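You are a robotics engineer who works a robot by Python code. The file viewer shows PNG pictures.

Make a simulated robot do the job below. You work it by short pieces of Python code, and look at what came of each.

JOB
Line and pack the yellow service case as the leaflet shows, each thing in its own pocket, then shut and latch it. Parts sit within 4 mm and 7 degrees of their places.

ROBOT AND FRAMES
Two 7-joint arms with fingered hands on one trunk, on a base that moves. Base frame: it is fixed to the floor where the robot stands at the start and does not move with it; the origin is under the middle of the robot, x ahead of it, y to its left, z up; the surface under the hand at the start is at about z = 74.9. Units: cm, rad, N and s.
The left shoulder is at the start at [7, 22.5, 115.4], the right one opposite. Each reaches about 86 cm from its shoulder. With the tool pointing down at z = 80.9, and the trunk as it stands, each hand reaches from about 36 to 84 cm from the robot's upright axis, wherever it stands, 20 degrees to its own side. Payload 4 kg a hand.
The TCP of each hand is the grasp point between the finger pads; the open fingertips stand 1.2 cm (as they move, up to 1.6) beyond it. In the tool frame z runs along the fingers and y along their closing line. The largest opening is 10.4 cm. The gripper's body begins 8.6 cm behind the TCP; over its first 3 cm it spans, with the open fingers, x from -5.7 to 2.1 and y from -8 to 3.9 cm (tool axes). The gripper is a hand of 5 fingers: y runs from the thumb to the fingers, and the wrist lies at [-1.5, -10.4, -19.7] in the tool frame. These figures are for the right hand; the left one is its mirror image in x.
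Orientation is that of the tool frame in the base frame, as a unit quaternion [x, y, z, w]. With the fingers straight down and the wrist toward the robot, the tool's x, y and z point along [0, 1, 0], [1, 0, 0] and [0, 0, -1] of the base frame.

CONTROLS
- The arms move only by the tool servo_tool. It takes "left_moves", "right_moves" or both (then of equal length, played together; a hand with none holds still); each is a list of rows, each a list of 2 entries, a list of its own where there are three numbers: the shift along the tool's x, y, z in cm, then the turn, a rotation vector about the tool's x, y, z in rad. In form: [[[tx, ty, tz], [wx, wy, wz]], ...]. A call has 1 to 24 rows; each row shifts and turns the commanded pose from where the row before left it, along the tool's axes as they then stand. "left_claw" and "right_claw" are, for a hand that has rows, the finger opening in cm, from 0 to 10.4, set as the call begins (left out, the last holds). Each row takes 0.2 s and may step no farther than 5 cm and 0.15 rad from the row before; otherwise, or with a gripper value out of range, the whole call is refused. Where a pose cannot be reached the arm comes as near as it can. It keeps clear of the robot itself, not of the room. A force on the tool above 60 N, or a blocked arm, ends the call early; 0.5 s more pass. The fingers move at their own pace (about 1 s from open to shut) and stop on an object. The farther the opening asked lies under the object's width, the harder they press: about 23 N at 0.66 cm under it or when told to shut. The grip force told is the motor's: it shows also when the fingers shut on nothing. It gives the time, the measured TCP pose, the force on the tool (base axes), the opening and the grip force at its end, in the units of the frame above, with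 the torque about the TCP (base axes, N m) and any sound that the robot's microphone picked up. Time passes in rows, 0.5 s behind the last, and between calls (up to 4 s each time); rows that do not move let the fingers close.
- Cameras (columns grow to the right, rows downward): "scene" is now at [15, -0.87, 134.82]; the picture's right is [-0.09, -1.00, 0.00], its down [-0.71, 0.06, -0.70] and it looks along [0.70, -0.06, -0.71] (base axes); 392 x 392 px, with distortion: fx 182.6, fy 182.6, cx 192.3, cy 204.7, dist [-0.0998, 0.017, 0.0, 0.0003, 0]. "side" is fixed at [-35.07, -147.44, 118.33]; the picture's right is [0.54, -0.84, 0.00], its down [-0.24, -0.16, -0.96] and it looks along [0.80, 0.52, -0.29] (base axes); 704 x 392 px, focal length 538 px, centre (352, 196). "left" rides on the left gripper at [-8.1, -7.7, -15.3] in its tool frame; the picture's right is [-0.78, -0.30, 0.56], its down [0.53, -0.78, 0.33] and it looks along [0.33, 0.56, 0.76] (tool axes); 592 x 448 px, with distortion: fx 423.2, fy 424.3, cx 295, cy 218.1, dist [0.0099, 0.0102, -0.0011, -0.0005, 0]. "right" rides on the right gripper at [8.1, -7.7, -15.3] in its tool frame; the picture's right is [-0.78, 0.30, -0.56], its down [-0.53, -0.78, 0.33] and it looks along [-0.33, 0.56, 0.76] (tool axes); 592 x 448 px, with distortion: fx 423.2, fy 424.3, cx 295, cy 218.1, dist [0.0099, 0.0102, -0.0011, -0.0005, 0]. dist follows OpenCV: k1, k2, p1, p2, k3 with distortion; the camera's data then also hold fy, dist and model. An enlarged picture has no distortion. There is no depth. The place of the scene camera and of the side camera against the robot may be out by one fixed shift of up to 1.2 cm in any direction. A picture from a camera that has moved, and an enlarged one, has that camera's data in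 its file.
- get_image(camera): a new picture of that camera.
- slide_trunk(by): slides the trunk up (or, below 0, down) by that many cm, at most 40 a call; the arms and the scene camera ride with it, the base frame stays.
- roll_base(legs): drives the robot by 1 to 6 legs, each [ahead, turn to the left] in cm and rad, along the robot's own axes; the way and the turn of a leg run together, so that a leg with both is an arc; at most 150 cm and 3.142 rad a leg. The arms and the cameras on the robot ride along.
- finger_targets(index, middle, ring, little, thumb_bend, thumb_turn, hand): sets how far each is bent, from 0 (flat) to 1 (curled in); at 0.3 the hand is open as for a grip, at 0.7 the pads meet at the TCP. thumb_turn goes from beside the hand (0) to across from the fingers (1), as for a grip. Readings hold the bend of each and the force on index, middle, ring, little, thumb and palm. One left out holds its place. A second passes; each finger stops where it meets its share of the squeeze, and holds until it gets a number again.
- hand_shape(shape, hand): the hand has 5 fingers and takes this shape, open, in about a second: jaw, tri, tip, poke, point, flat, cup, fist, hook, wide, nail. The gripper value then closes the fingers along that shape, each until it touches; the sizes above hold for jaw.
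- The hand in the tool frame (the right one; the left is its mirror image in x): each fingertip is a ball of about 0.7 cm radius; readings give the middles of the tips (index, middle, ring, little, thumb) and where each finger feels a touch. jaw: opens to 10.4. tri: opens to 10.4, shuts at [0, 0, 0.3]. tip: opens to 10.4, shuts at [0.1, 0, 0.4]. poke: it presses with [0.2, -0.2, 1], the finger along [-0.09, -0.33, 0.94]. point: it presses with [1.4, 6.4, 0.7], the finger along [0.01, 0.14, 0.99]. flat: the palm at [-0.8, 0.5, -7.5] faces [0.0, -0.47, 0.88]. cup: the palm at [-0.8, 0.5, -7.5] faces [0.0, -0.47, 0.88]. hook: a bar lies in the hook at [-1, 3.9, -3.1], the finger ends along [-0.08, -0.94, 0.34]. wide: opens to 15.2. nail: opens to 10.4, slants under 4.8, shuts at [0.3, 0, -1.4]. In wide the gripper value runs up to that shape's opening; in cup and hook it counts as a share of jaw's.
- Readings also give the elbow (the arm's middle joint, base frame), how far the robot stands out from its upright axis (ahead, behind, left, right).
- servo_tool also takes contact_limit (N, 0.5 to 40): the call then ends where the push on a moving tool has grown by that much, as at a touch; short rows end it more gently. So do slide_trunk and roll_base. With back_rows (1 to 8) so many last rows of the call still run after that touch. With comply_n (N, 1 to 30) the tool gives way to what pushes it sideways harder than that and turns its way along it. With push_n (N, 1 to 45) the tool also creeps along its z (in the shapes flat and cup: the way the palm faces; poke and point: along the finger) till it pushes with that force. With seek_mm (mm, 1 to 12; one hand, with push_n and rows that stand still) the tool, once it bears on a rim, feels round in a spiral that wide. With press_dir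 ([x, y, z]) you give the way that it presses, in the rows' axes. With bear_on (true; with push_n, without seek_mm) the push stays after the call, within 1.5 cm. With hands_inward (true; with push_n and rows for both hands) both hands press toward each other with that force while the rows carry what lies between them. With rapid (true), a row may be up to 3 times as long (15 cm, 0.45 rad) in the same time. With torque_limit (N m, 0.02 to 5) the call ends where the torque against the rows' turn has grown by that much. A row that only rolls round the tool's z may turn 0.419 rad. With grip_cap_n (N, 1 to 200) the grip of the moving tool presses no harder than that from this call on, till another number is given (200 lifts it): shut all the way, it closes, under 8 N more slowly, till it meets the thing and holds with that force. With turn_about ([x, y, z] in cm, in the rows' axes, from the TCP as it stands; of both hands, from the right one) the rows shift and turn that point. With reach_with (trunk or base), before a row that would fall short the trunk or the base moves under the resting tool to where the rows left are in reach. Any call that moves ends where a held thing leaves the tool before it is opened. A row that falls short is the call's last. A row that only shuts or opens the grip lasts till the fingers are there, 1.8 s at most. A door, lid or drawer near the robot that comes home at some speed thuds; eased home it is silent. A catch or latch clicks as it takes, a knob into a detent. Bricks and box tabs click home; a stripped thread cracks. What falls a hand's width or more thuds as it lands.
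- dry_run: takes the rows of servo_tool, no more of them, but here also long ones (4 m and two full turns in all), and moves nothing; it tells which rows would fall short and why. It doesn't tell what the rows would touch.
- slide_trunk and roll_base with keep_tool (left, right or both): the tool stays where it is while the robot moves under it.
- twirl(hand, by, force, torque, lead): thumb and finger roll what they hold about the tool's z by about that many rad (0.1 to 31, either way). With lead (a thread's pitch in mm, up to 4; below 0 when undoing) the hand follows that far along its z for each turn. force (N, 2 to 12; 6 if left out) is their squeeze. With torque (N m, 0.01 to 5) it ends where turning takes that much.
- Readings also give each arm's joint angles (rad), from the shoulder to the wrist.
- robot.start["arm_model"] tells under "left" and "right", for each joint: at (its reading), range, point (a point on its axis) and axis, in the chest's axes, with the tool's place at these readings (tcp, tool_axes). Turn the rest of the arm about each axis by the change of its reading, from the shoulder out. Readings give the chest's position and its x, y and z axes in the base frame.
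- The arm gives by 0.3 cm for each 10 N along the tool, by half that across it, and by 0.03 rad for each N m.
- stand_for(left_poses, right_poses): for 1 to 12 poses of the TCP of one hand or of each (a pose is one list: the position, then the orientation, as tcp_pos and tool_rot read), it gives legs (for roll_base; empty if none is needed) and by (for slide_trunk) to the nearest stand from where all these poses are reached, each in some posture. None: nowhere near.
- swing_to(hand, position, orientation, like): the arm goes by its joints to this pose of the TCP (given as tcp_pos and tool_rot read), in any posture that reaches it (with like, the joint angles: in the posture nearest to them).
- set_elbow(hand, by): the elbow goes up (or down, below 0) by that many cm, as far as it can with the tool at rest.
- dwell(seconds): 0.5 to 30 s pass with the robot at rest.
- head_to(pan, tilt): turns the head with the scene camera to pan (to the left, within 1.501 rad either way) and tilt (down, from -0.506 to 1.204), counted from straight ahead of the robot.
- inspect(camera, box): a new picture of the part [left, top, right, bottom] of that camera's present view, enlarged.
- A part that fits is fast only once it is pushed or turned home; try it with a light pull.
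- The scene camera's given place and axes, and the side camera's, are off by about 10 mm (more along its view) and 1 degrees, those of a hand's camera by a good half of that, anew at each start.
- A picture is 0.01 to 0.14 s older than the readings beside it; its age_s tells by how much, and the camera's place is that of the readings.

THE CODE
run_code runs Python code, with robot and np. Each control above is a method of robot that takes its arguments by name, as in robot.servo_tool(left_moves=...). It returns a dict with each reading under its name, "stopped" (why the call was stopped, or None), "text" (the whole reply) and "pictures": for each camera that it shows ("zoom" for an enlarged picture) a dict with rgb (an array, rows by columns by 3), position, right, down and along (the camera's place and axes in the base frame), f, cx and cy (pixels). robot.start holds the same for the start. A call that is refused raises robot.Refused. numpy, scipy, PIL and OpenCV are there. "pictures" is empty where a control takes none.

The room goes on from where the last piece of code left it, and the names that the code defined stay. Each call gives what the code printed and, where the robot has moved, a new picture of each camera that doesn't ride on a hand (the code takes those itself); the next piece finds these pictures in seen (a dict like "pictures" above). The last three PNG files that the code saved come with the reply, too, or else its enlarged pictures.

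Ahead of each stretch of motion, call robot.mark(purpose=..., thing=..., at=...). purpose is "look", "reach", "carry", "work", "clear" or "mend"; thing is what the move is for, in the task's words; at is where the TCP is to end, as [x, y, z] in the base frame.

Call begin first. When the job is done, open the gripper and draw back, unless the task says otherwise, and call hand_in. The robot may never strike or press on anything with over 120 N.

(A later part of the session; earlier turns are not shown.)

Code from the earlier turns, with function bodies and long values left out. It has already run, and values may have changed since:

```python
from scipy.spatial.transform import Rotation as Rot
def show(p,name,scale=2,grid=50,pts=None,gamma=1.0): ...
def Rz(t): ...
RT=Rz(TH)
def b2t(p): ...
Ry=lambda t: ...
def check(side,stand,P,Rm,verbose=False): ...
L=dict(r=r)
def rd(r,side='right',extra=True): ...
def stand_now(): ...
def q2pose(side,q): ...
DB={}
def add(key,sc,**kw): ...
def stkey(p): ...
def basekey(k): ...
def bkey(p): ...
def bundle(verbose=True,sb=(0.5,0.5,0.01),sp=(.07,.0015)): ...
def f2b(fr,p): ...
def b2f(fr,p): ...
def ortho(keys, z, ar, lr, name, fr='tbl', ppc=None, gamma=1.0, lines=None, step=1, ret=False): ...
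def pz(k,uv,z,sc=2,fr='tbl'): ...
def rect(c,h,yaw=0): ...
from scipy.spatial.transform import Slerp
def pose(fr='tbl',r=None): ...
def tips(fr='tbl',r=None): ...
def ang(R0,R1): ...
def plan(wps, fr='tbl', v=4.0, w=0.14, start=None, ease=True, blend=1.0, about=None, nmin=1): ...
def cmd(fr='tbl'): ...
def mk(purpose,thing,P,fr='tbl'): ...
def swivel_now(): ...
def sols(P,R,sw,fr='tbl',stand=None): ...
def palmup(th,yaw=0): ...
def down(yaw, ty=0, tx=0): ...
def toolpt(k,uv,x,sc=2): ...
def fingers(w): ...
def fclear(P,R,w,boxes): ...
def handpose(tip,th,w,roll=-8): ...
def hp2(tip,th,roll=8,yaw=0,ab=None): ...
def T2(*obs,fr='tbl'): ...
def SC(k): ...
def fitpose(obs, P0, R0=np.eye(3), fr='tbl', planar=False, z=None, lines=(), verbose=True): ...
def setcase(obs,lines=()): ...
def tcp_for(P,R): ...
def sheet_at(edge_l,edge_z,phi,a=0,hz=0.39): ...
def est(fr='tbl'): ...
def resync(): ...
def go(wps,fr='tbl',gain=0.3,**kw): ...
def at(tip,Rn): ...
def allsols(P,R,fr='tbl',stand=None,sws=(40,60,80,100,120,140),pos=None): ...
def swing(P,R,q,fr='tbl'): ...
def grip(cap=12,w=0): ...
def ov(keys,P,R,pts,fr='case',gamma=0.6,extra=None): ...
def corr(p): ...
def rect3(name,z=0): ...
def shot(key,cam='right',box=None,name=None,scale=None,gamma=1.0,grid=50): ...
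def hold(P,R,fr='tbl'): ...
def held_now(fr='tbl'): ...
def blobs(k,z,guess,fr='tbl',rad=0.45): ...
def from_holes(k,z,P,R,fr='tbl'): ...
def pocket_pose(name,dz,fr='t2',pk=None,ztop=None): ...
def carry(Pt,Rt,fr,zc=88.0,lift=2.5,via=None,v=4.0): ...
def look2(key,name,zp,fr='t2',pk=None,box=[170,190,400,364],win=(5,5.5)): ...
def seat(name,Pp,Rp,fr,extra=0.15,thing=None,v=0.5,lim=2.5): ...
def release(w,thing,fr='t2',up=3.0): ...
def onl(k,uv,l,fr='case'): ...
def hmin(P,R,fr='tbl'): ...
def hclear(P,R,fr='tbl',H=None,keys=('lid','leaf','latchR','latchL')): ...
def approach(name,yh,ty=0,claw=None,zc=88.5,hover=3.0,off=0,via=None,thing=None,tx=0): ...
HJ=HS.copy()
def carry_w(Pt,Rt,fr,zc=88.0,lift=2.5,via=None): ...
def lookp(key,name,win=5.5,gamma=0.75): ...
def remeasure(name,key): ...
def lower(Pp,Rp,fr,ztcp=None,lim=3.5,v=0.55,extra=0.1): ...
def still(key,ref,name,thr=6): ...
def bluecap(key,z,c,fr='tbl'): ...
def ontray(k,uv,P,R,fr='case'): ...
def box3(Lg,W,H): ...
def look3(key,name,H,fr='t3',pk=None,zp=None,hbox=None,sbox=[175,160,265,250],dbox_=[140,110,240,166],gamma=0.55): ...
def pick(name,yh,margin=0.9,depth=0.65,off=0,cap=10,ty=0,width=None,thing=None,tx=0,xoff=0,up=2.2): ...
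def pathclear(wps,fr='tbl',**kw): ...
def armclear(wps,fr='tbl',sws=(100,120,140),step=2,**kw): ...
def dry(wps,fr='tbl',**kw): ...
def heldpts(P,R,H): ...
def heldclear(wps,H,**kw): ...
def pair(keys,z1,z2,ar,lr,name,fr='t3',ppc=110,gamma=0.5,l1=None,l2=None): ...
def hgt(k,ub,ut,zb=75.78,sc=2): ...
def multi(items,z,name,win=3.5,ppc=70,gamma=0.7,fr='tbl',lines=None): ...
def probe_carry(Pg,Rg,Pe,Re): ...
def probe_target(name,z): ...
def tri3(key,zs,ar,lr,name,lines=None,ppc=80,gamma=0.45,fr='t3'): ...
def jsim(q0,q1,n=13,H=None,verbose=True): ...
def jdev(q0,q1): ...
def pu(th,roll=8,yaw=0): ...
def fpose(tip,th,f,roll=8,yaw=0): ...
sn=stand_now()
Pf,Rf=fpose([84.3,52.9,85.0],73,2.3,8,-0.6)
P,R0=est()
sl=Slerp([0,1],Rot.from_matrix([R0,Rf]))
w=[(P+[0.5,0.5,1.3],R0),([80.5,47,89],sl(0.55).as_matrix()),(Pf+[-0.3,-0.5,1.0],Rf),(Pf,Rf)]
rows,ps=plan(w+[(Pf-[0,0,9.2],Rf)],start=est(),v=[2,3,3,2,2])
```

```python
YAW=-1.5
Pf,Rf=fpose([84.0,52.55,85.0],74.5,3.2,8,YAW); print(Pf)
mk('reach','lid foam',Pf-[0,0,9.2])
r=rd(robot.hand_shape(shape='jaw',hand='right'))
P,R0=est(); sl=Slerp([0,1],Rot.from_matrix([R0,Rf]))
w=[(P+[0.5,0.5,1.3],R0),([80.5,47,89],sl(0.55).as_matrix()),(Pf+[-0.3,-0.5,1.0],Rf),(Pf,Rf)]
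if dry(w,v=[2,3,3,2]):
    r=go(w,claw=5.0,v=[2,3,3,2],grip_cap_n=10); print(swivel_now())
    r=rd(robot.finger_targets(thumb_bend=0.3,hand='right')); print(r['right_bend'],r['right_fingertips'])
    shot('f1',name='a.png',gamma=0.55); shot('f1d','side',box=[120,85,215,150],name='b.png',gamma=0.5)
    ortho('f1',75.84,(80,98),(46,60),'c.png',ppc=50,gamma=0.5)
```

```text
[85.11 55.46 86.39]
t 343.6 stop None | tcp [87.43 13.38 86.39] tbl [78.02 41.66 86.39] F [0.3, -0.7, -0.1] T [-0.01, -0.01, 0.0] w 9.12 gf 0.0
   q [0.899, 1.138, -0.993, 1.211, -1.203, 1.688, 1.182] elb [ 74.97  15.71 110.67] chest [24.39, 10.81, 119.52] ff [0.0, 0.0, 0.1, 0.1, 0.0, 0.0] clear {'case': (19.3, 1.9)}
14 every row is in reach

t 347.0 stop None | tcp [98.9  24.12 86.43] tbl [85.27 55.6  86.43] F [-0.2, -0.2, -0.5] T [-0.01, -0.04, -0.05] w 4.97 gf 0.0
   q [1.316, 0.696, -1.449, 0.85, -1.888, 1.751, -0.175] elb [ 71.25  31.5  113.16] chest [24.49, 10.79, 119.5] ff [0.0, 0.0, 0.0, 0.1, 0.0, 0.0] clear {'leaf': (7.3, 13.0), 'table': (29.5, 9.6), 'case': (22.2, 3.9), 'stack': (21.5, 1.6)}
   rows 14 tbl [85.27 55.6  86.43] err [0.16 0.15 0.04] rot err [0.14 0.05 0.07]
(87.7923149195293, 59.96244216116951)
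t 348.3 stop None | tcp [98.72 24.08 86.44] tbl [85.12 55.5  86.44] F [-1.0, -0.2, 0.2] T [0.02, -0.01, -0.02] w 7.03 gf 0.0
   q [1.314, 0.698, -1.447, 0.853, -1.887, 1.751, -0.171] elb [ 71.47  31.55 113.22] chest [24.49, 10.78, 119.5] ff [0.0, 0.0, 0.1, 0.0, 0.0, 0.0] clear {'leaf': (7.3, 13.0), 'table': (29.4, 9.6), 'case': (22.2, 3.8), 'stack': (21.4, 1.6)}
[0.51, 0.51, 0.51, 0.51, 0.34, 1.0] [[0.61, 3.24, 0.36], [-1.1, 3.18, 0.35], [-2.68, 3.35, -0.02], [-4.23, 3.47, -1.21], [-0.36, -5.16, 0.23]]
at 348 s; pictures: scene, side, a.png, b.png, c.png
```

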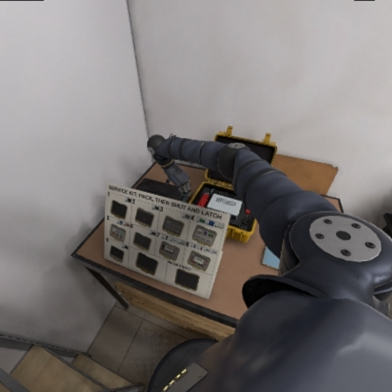

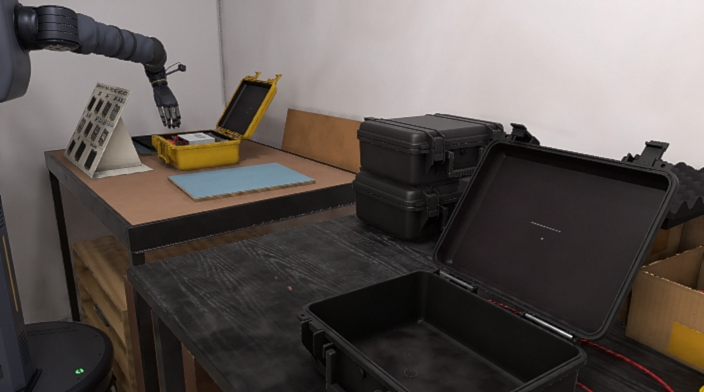

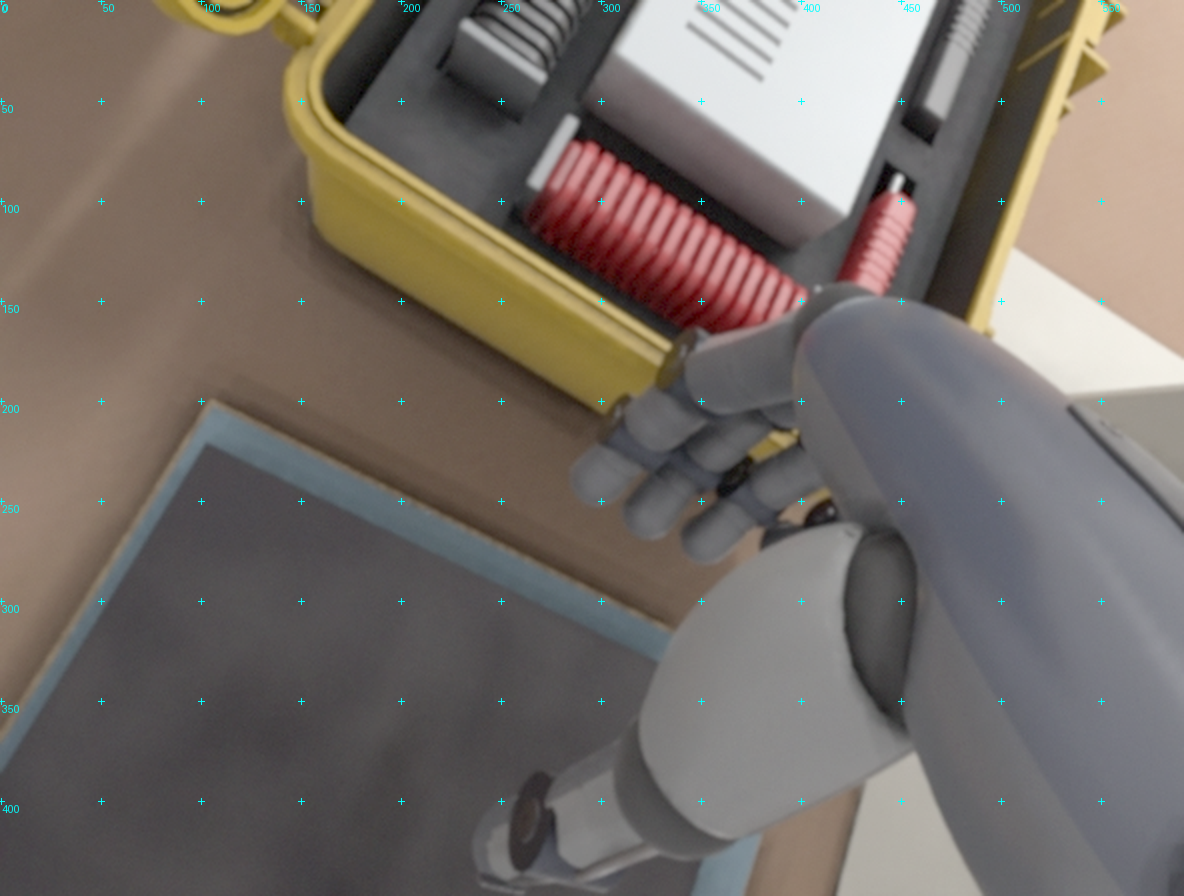

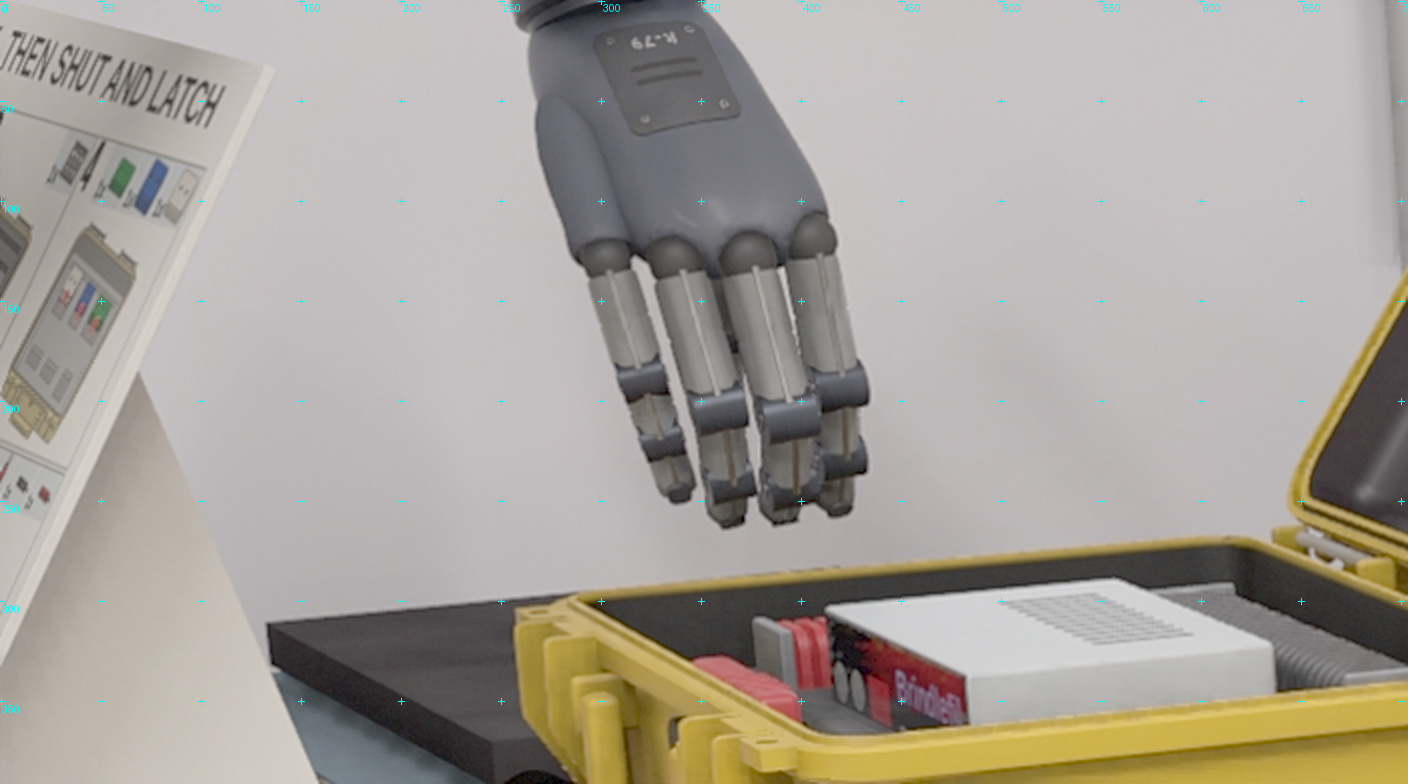

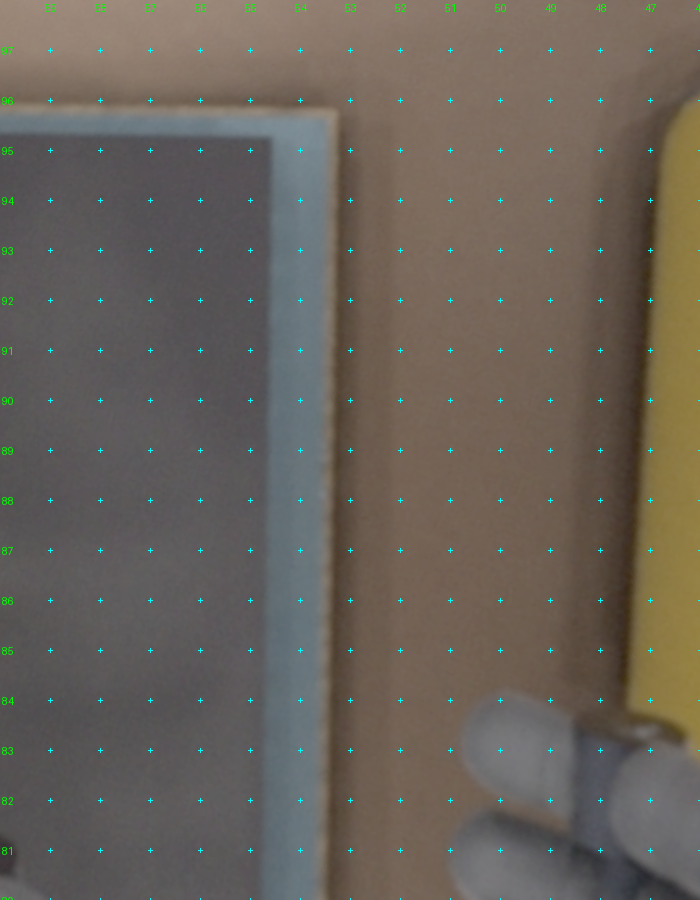

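```python
r=rd(robot.finger_targets(thumb_bend=0.24,hand='right')); print(r['right_bend'],r['right_fingertips'])
def wtips(r=None,fr='tbl',useest=True):
    r=r or L['r']; P,R=est(fr) if useest else pose(fr,r); return P+np.array(r['right_fingertips'])@R.T
T=np.array(r['right_fingertips'])
for th in (72,73,74,75,76,77):
    R=pu(th,8,YAW); P=np.array([84.0,52.55,75.8])-R@T[1]; print(th,np.round(P+T@R.T,2).tolist(), round(check('right',stand_now(),P,R)[0],1))
```

```text
t 349.2 stop None | tcp [98.71 24.08 86.44] tbl [85.11 55.5  86.44] F [0.6, 0.3, 0.2] T [0.0, 0.01, 0.01] w 8.19 gf 0.0
   q [1.314, 0.698, -1.447, 0.853, -1.887, 1.751, -0.171] elb [ 71.47  31.55 113.22] chest [24.49, 10.78, 119.5] ff [0.0, 0.0, 0.1, 0.0, 0.0, 0.0] clear {'leaf': (7.3, 13.0), 'table': (29.4, 9.6), 'case': (22.2, 3.8), 'stack': (21.4, 1.6)}
[0.51, 0.51, 0.51, 0.51, 0.33, 1.0] [[0.61, 3.24, 0.36], [-1.1, 3.18, 0.35], [-2.68, 3.35, -0.02], [-4.23, 3.47, -1.21], [-0.52, -6.42, 0.02]]
72 [[85.69, 52.38, 76.0], [84.0, 52.55, 75.8], [82.38, 52.39, 75.89], [80.67, 52.02, 76.77], [84.76, 61.54, 79.15]] 61.6
73 [[85.69, 52.38, 76.0], [84.0, 52.55, 75.8], [82.38, 52.39, 75.89], [80.67, 52.04, 76.78], [84.77, 61.59, 79.0]] 61.9
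74 [[85.69, 52.39, 76.0], [84.0, 52.55, 75.8], [82.38, 52.39, 75.89], [80.67, 52.05, 76.79], [84.77, 61.65, 78.84]] 62.2
75 [[85.69, 52.39, 76.0], [84.0, 52.55, 75.8], [82.38, 52.39, 75.9], [80.67, 52.07, 76.8], [84.77, 61.7, 78.68]] 62.6
76 [[85.69, 52.39, 76.01], [84.0, 52.55, 75.8], [82.38, 52.39, 75.9], [80.67, 52.09, 76.81], [84.77, 61.75, 78.52]] 62.9
77 [[85.69, 52.4, 76.01], [84.0, 52.55, 75.8], [82.38, 52.39, 75.9], [80.67, 52.1, 76.82], [84.77, 61.8, 78.36]] 63.2
at 349 s; pictures: scene, side
```

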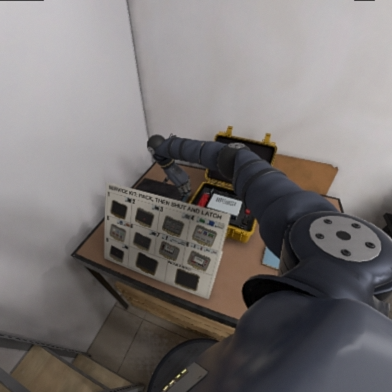

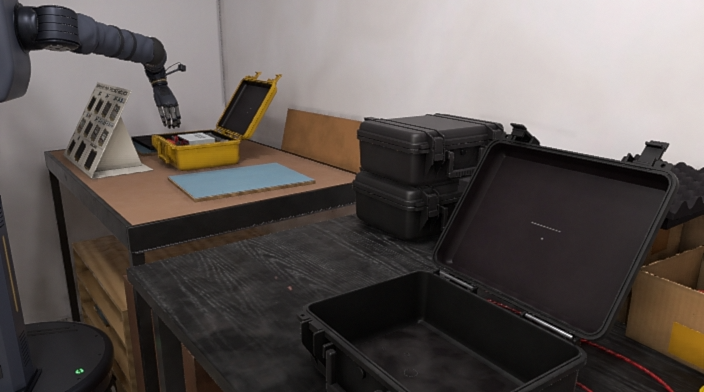

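```python
YAW=-1.0
def tpose(tip,th,i=1,roll=8,T_=None):
    T_=np.array(L['r']['right_fingertips']) if T_ is None else T_
    R=pu(th,roll,YAW); return np.array(tip)-R@T_[i],R
Pa,Ra=tpose([83.6,52.55,79.0],75); Pb_,_=tpose([83.6,52.55,75.7],75)
if dry([(Pa,Ra),(Pb_,Ra)],v=2):
    r=go([(Pa,Ra)],v=1.8,contact_limit=3); print(swivel_now(),wtips())
    shot('f2',name='a.png',gamma=0.55); shot('f2d','side',box=[90,40,250,165],name='b.png',gamma=0.6)
    ortho('f2',75.84,(80,98),(46,60),'c.png',ppc=50,gamma=0.5)
```

```text
6 every row is in reach

t 352.2 stop None | tcp [98.21 24.1  80.4 ] tbl [84.63 55.35 80.4 ] F [0.2, 0.0, 0.0] T [0.02, 0.01, -0.01] w 8.19 gf 0.1
   q [1.225, 0.627, -1.466, 0.735, -1.902, 1.637, -0.197] elb [ 69.86  32.53 110.18] chest [24.49, 10.79, 119.5] ff [0.0, 0.0, 0.1, 0.1, 0.0, 0.0] clear {'leaf': (4.7, 13.4), 'table': (23.3, 3.5), 'case': (17.1, 0.1), 'stack': (15.3, -3.1)}
   rows 5 tbl [84.63 55.35 80.4 ] err [-0.06 -0.12  0.09] rot err [ 0.28 -0.18 -0.01]
(89.87140220724861, 61.168703029413514) [[85.27 52.37 79.23]
 [83.58 52.52 79.02]
 [81.96 52.34 79.12]
 [80.26 52.01 80.02]
 [84.21 61.55 82.04]]
at 352 s; pictures: scene, side, a.png, b.png, c.png
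```

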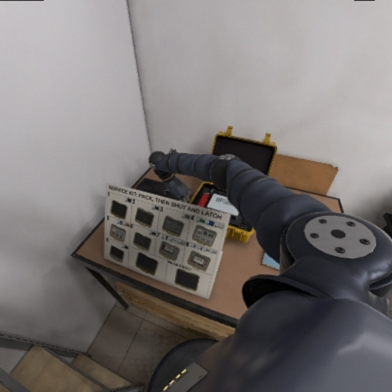

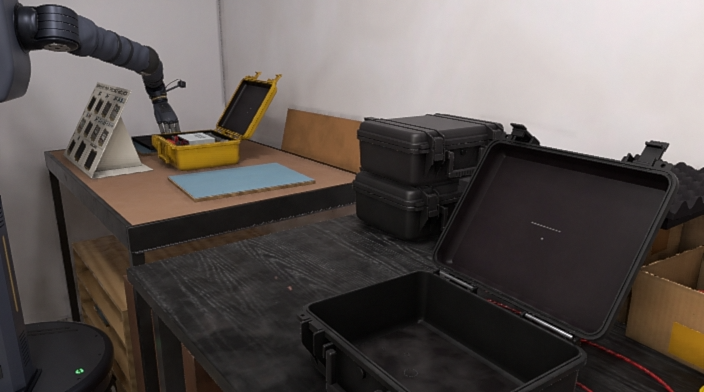

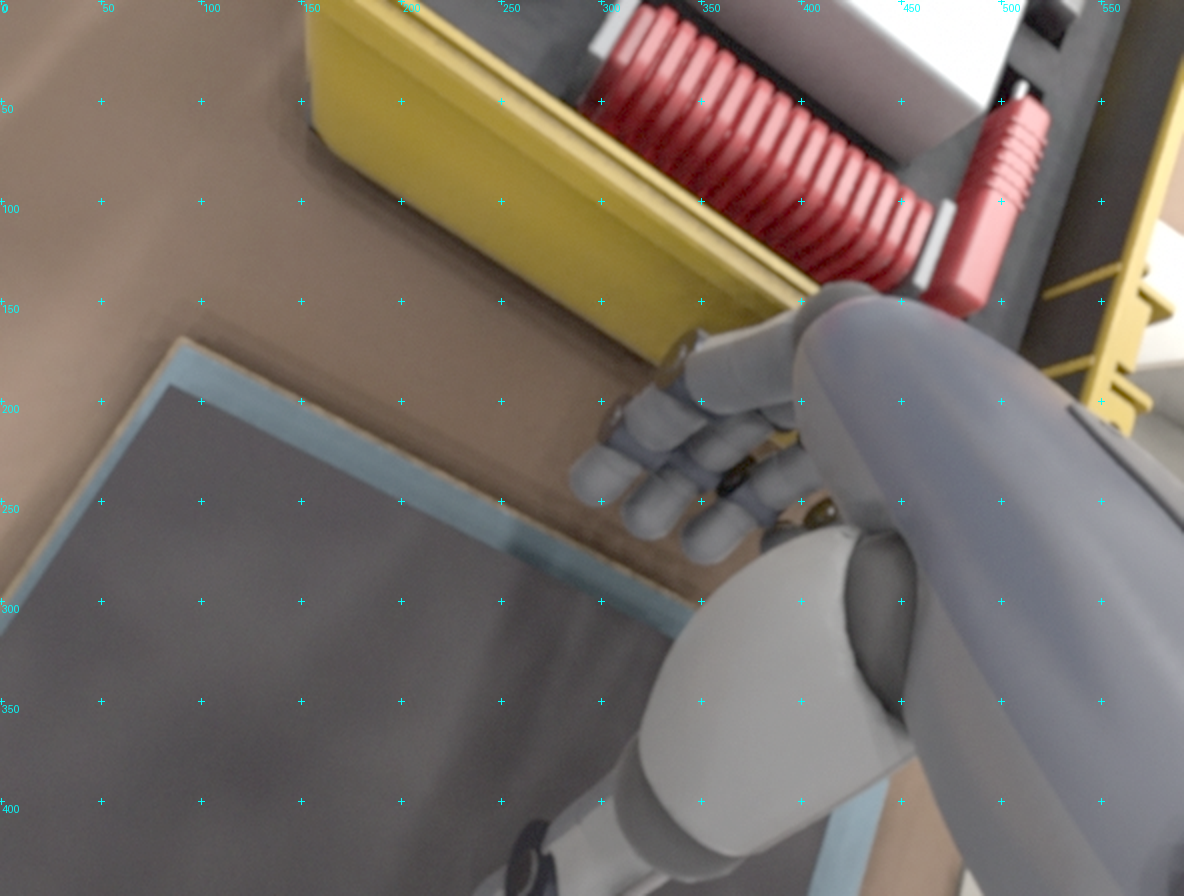

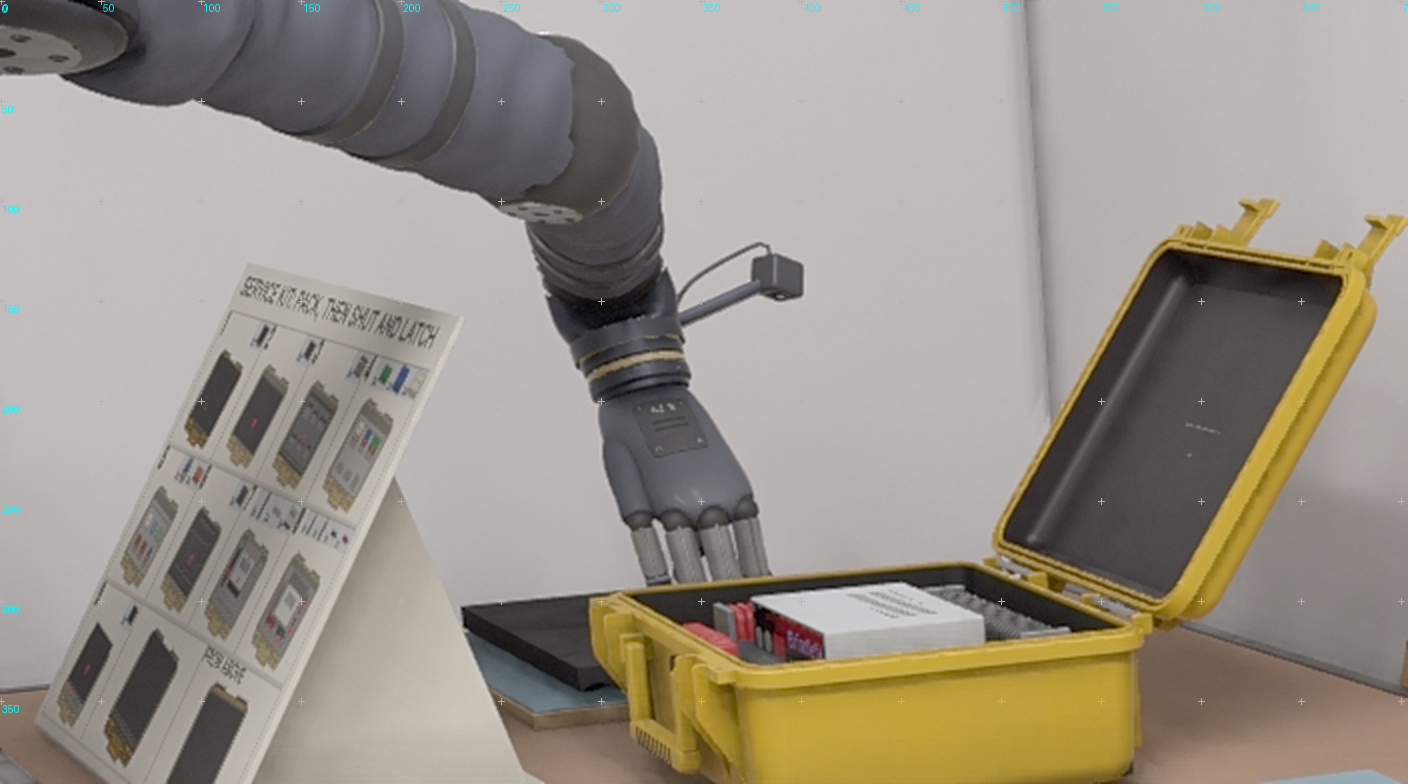

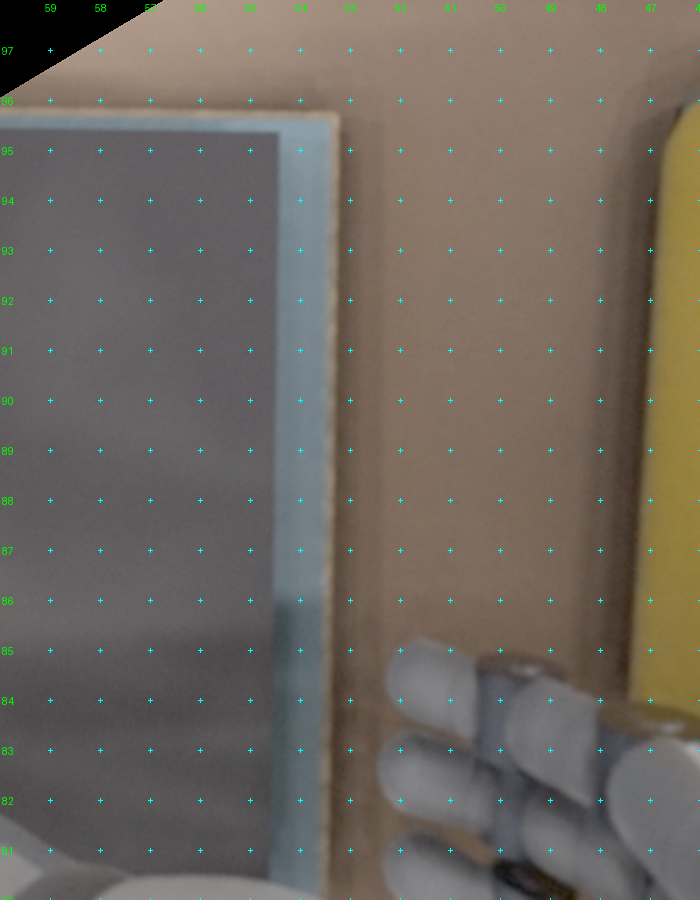

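```python
Pb_,Rb_=tpose([83.6,52.5,75.5],75)
r=go([(Pb_+[0,0,1.2],Rb_),(Pb_,Rb_)],v=[1.0,0.3],contact_limit=2.5); print(wtips(),r['right_bend'])
shot('f3',name='a.png',gamma=0.55); shot('f3b',box=[230,160,410,300],name='b.png',gamma=0.5)
```

```text
t 354.6 stop stopped in row 8 (right hand): the force on the tool changed by as much as was asked; the commanded pose now lies on the row's line, as far along as the tool got | tcp [98.35 24.07 77.01] tbl [84.77 55.37 77.01] F [0.4, -0.3, 1.2] T [0.09, -0.01, -0.03] w 8.19 gf 0.3
   q [1.18, 0.571, -1.471, 0.623, -1.906, 1.564, -0.237] elb [ 68.65  33.92 108.63] chest [24.44, 10.75, 119.5] ff [0.0, 0.0, 0.0, 0.1, 1.5, 0.0] clear {'leaf': (3.0, 14.7), 'table': (20.0, 0.2), 'case': (14.4, -0.4), 'stack': (12.0, -3.3)}
   right_touch [None, None, None, None, [-0.54, -6.19, 0.67]]
   rows 8 tbl [84.77 55.37 77.01] err [ 0.08 -0.05  0.2 ] rot err [ 0.4  -0.15 -0.11]
[[85.37 52.31 75.89]
 [83.68 52.46 75.68]
 [82.06 52.29 75.77]
 [80.35 51.95 76.67]
 [84.32 61.48 78.75]] [0.51, 0.51, 0.51, 0.51, 0.29, 1.0]
at 355 s; pictures: scene, side, a.png, b.png
```

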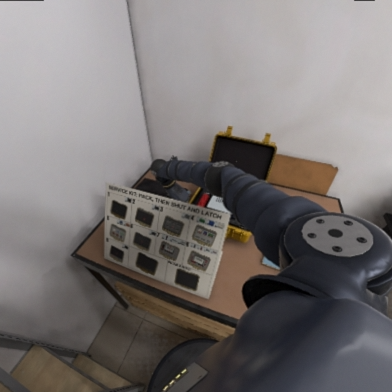

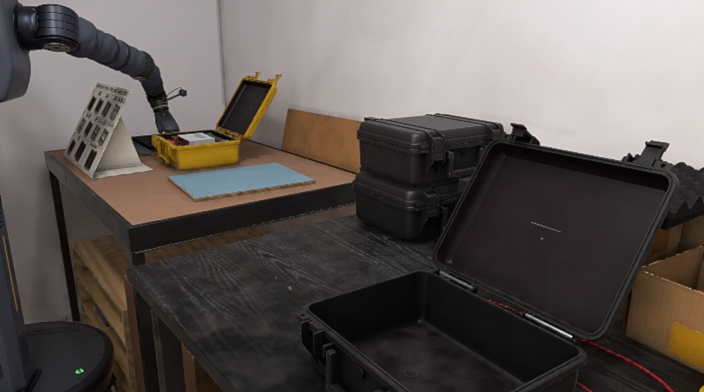

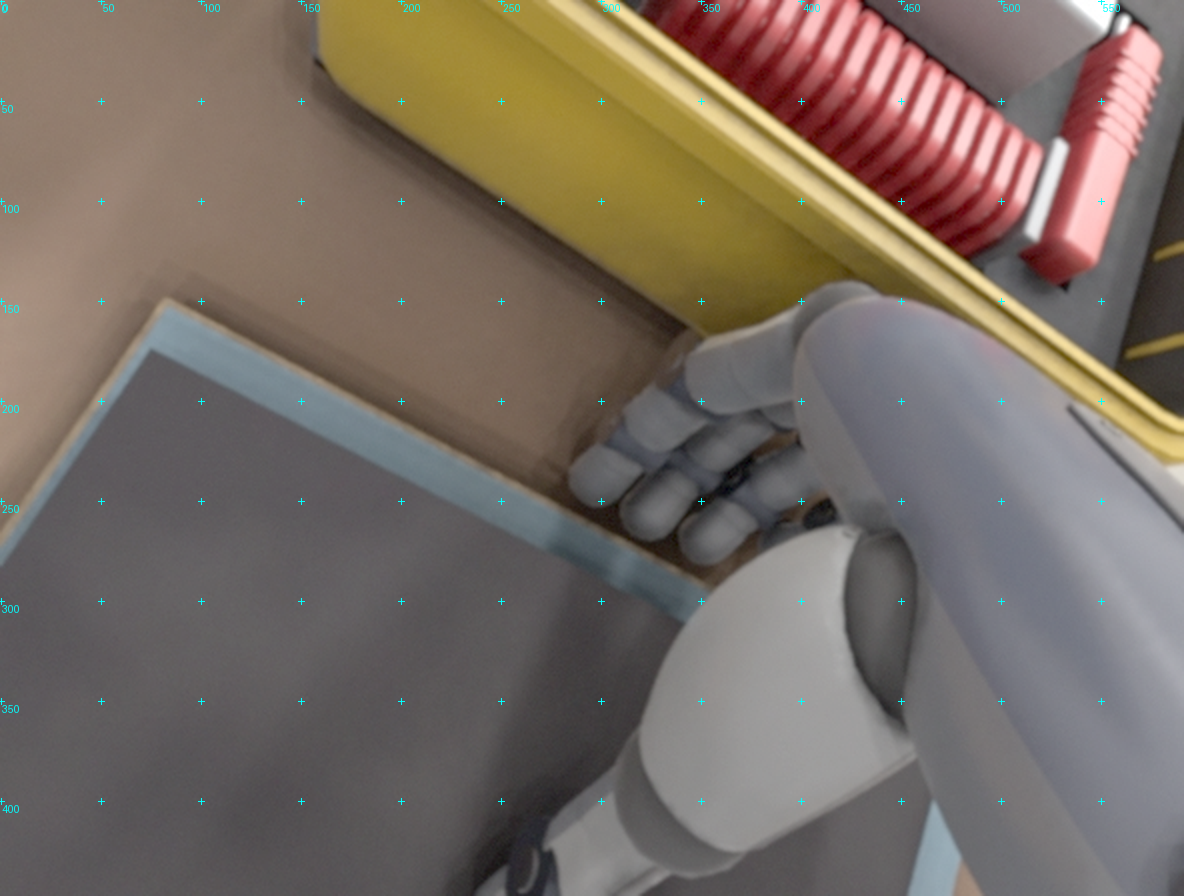

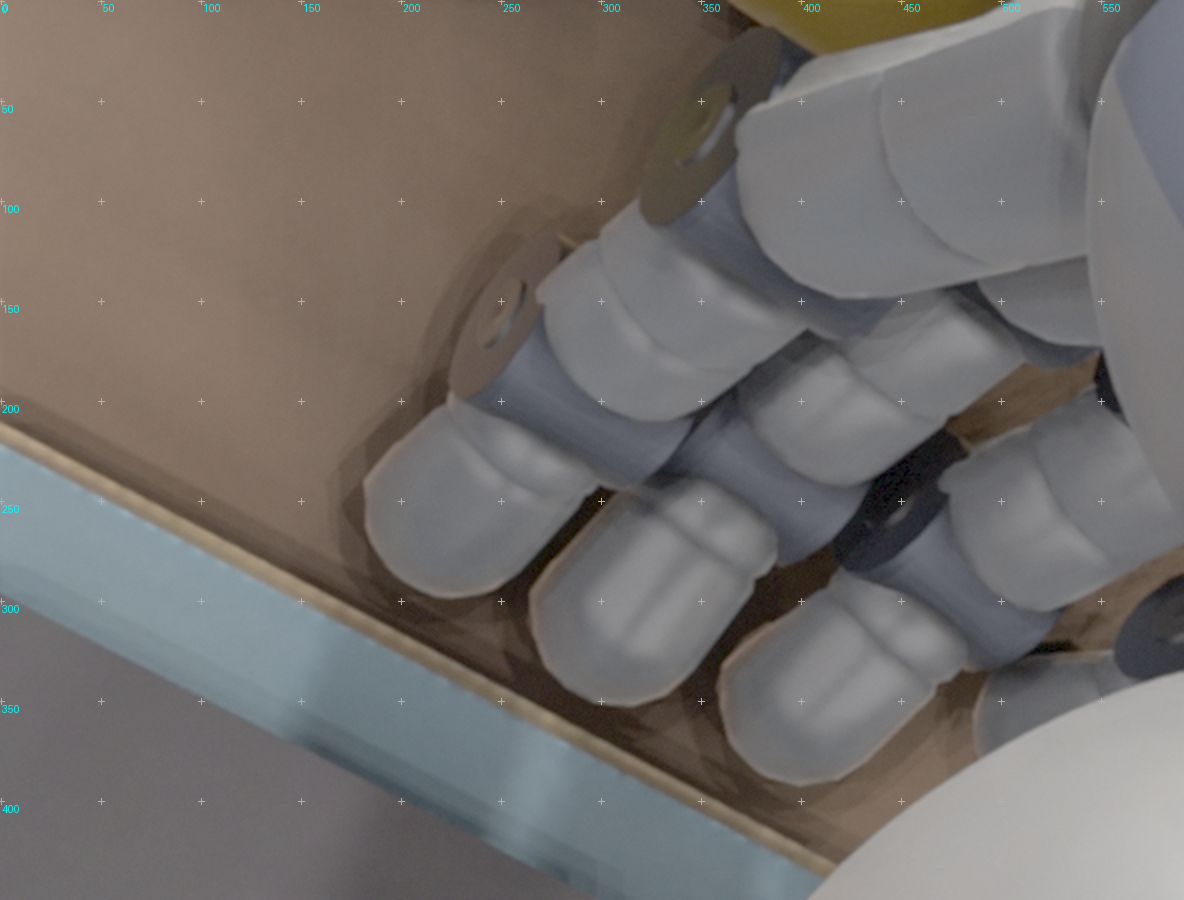

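```python
mk('work','lid foam',est()[0])
r=rd(robot.finger_targets(thumb_bend=0.34,hand='right')); print(r['right_bend'],r['right_fingertips'],wtips(useest=False))
shot('f4',name='a.png',gamma=0.55); shot('f4b',box=[230,160,410,300],name='b.png',gamma=0.5)
```

```text
t 355.9 stop None | tcp [98.39 24.37 77.33] tbl [84.71 55.67 77.33] F [1.6, 2.4, 6.7] T [0.35, -0.07, -0.04] w 7.5 gf 4.0
   q [1.185, 0.567, -1.47, 0.618, -1.902, 1.566, -0.241] elb [ 68.22  34.03 108.77] chest [24.38, 10.77, 119.65] ff [0.1, 0.2, 0.0, 0.0, 7.0, 0.1] clear {'leaf': (3.2, 14.4), 'table': (20.4, 0.6), 'case': (14.8, -0.1), 'stack': (12.4, -3.7)}
   right_touch [None, None, None, None, [-0.69, -5.59, 0.66]]
[0.51, 0.51, 0.51, 0.51, 0.33, 1.0] [[0.61, 3.24, 0.36], [-1.1, 3.18, 0.35], [-2.68, 3.35, -0.02], [-4.23, 3.47, -1.21], [-0.52, -5.7, 0.14]] [[85.31 52.61 76.19]
 [83.62 52.76 75.99]
 [82.   52.59 76.08]
 [80.29 52.25 76.97]
 [84.32 61.22 78.67]]
at 356 s; pictures: scene, side, a.png, b.png
```

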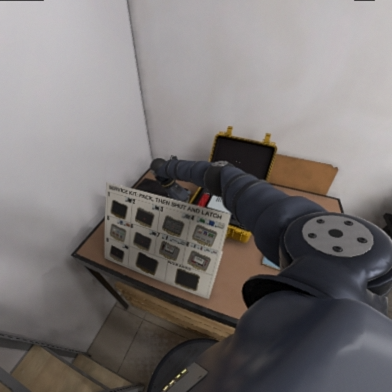

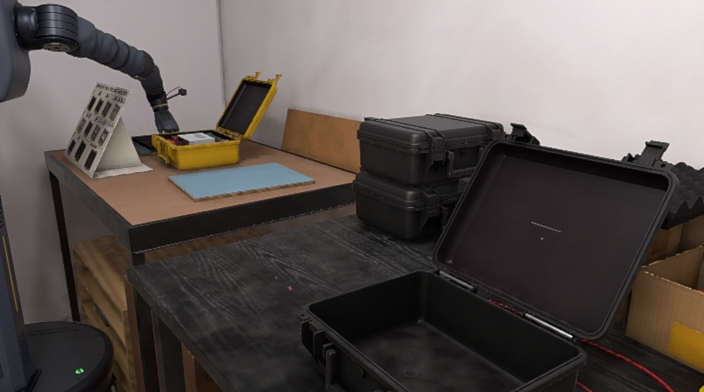

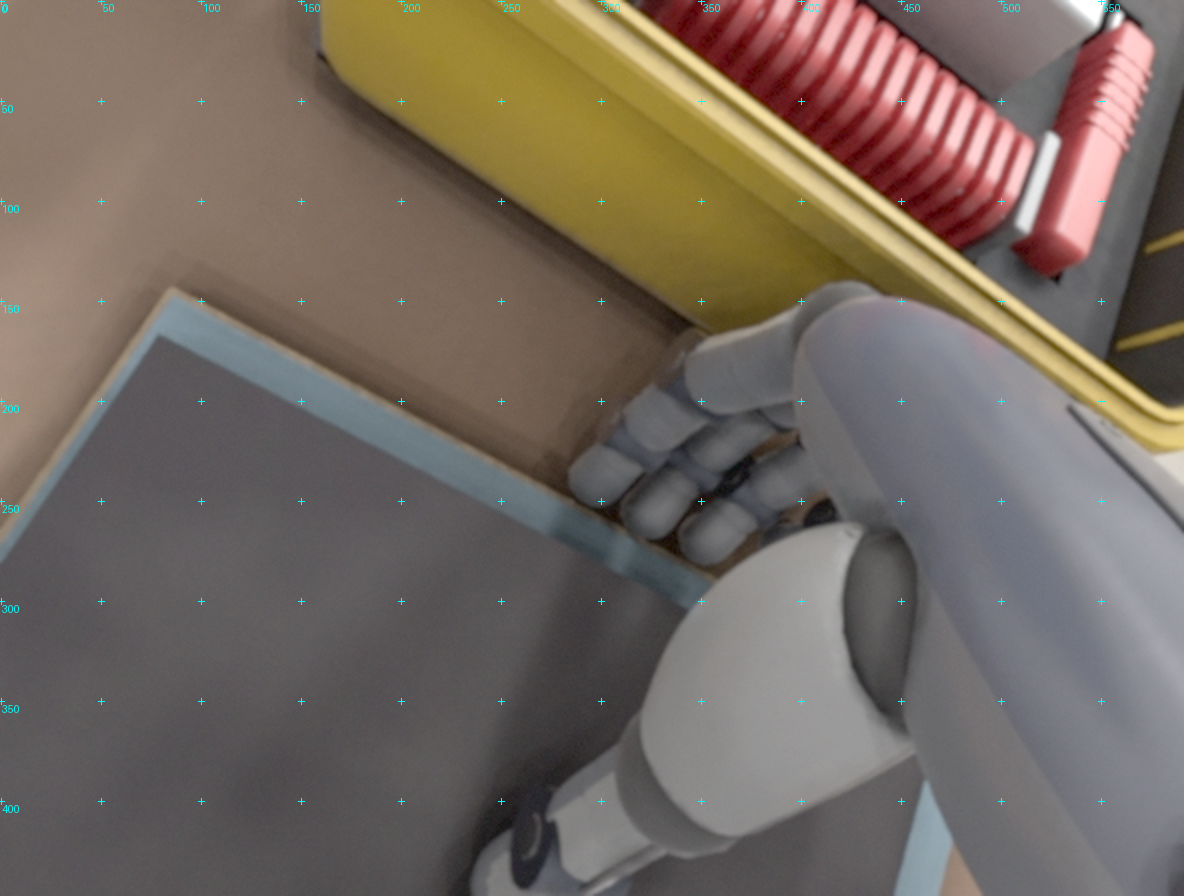

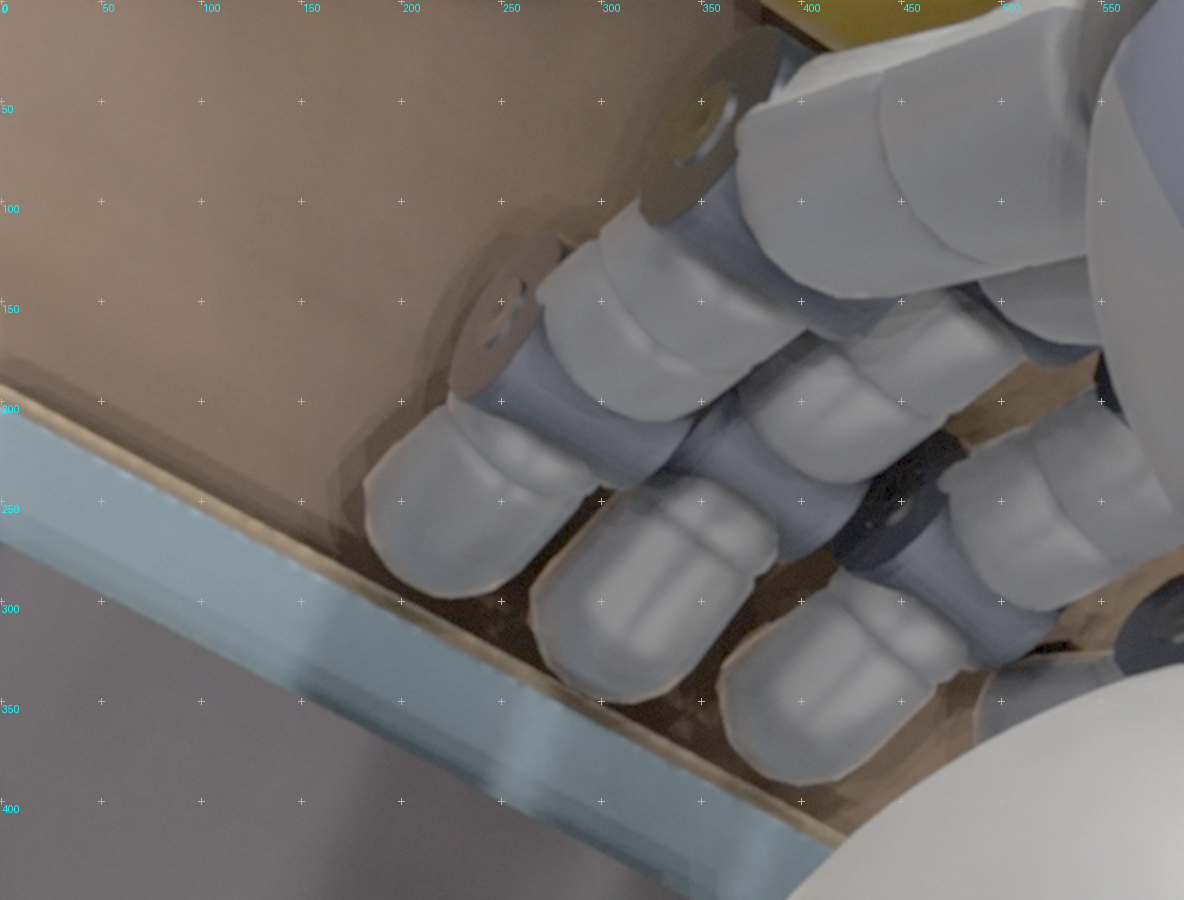

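```python
def tilt(dth,dP=(0,0,0),i=1,**kw):
    # lower theta by dth (deg) about fingertip i, shift by dP
    P,R=est(); T_=np.array(L['r']['right_fingertips'][i]); R2=Rot.from_rotvec(np.radians(dth)*(Rz(np.radians(YAW))@[1,0,0])).as_matrix()@R
    return go([(P+R@T_-R2@T_+np.array(dP),R2)],about=T_,**kw)
r=tilt(2.3,(0,-0.05,0),w=0.03,quiet=True); print(r['right_finger forces'],wtips())
r=rd(robot.finger_targets(thumb_bend=0.385,hand='right')); print(r['right_bend'],r['right_fingertips'],wtips(useest=False))
shot('f5',name='a.png',gamma=0.55); shot('f5b',box=[230,160,410,300],name='b.png',gamma=0.5)
```

```text
t 356.9 stop None | tcp [98.13 24.13 77.3 ] tbl [84.54 55.35 77.3 ] F [0.8, 1.7, 4.0] T [0.21, -0.04, -0.07] w 7.12 gf 1.9
   right_touch [None, None, None, None, [-0.74, -5.11, 0.81]]
   rows 2 tbl [84.54 55.35 77.3 ] err [-0.23  0.09  0.17] rot err [ 0.08 -0.18 -0.03]
[0.0, 0.0, 0.1, 0.0, 4.1, 0.1] [[85.37 52.25 75.88]
 [83.68 52.41 75.68]
 [82.06 52.23 75.77]
 [80.35 51.86 76.64]
 [84.35 60.43 78.35]]
t 358.1 stop None | tcp [98.19 24.34 77.54] tbl [84.53 55.57 77.54] F [-0.4, 3.0, 5.1] T [0.26, -0.06, 0.04] w 6.79 gf 3.1
   q [1.175, 0.625, -1.457, 0.724, -1.901, 1.543, -0.19] elb [ 69.64  32.49 108.79] chest [24.37, 10.77, 119.65] ff [0.0, 0.0, 0.0, 0.0, 5.5, 0.0] clear {'leaf': (3.7, 14.2), 'table': (20.8, 0.6), 'case': (14.8, -0.4), 'stack': (12.8, -4.0)}
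   right_touch [None, None, None, None, [-0.5, -4.81, 0.8]]
[0.51, 0.51, 0.51, 0.51, 0.38, 1.0] [[0.61, 3.24, 0.36], [-1.1, 3.18, 0.35], [-2.68, 3.35, -0.02], [-4.23, 3.47, -1.21], [-0.37, -4.99, 0.2]] [[85.14 52.57 76.28]
 [83.45 52.72 76.08]
 [81.83 52.54 76.16]
 [80.12 52.15 77.03]
 [84.26 60.4  78.84]]
at 358 s; pictures: scene, side, a.png, b.png
```

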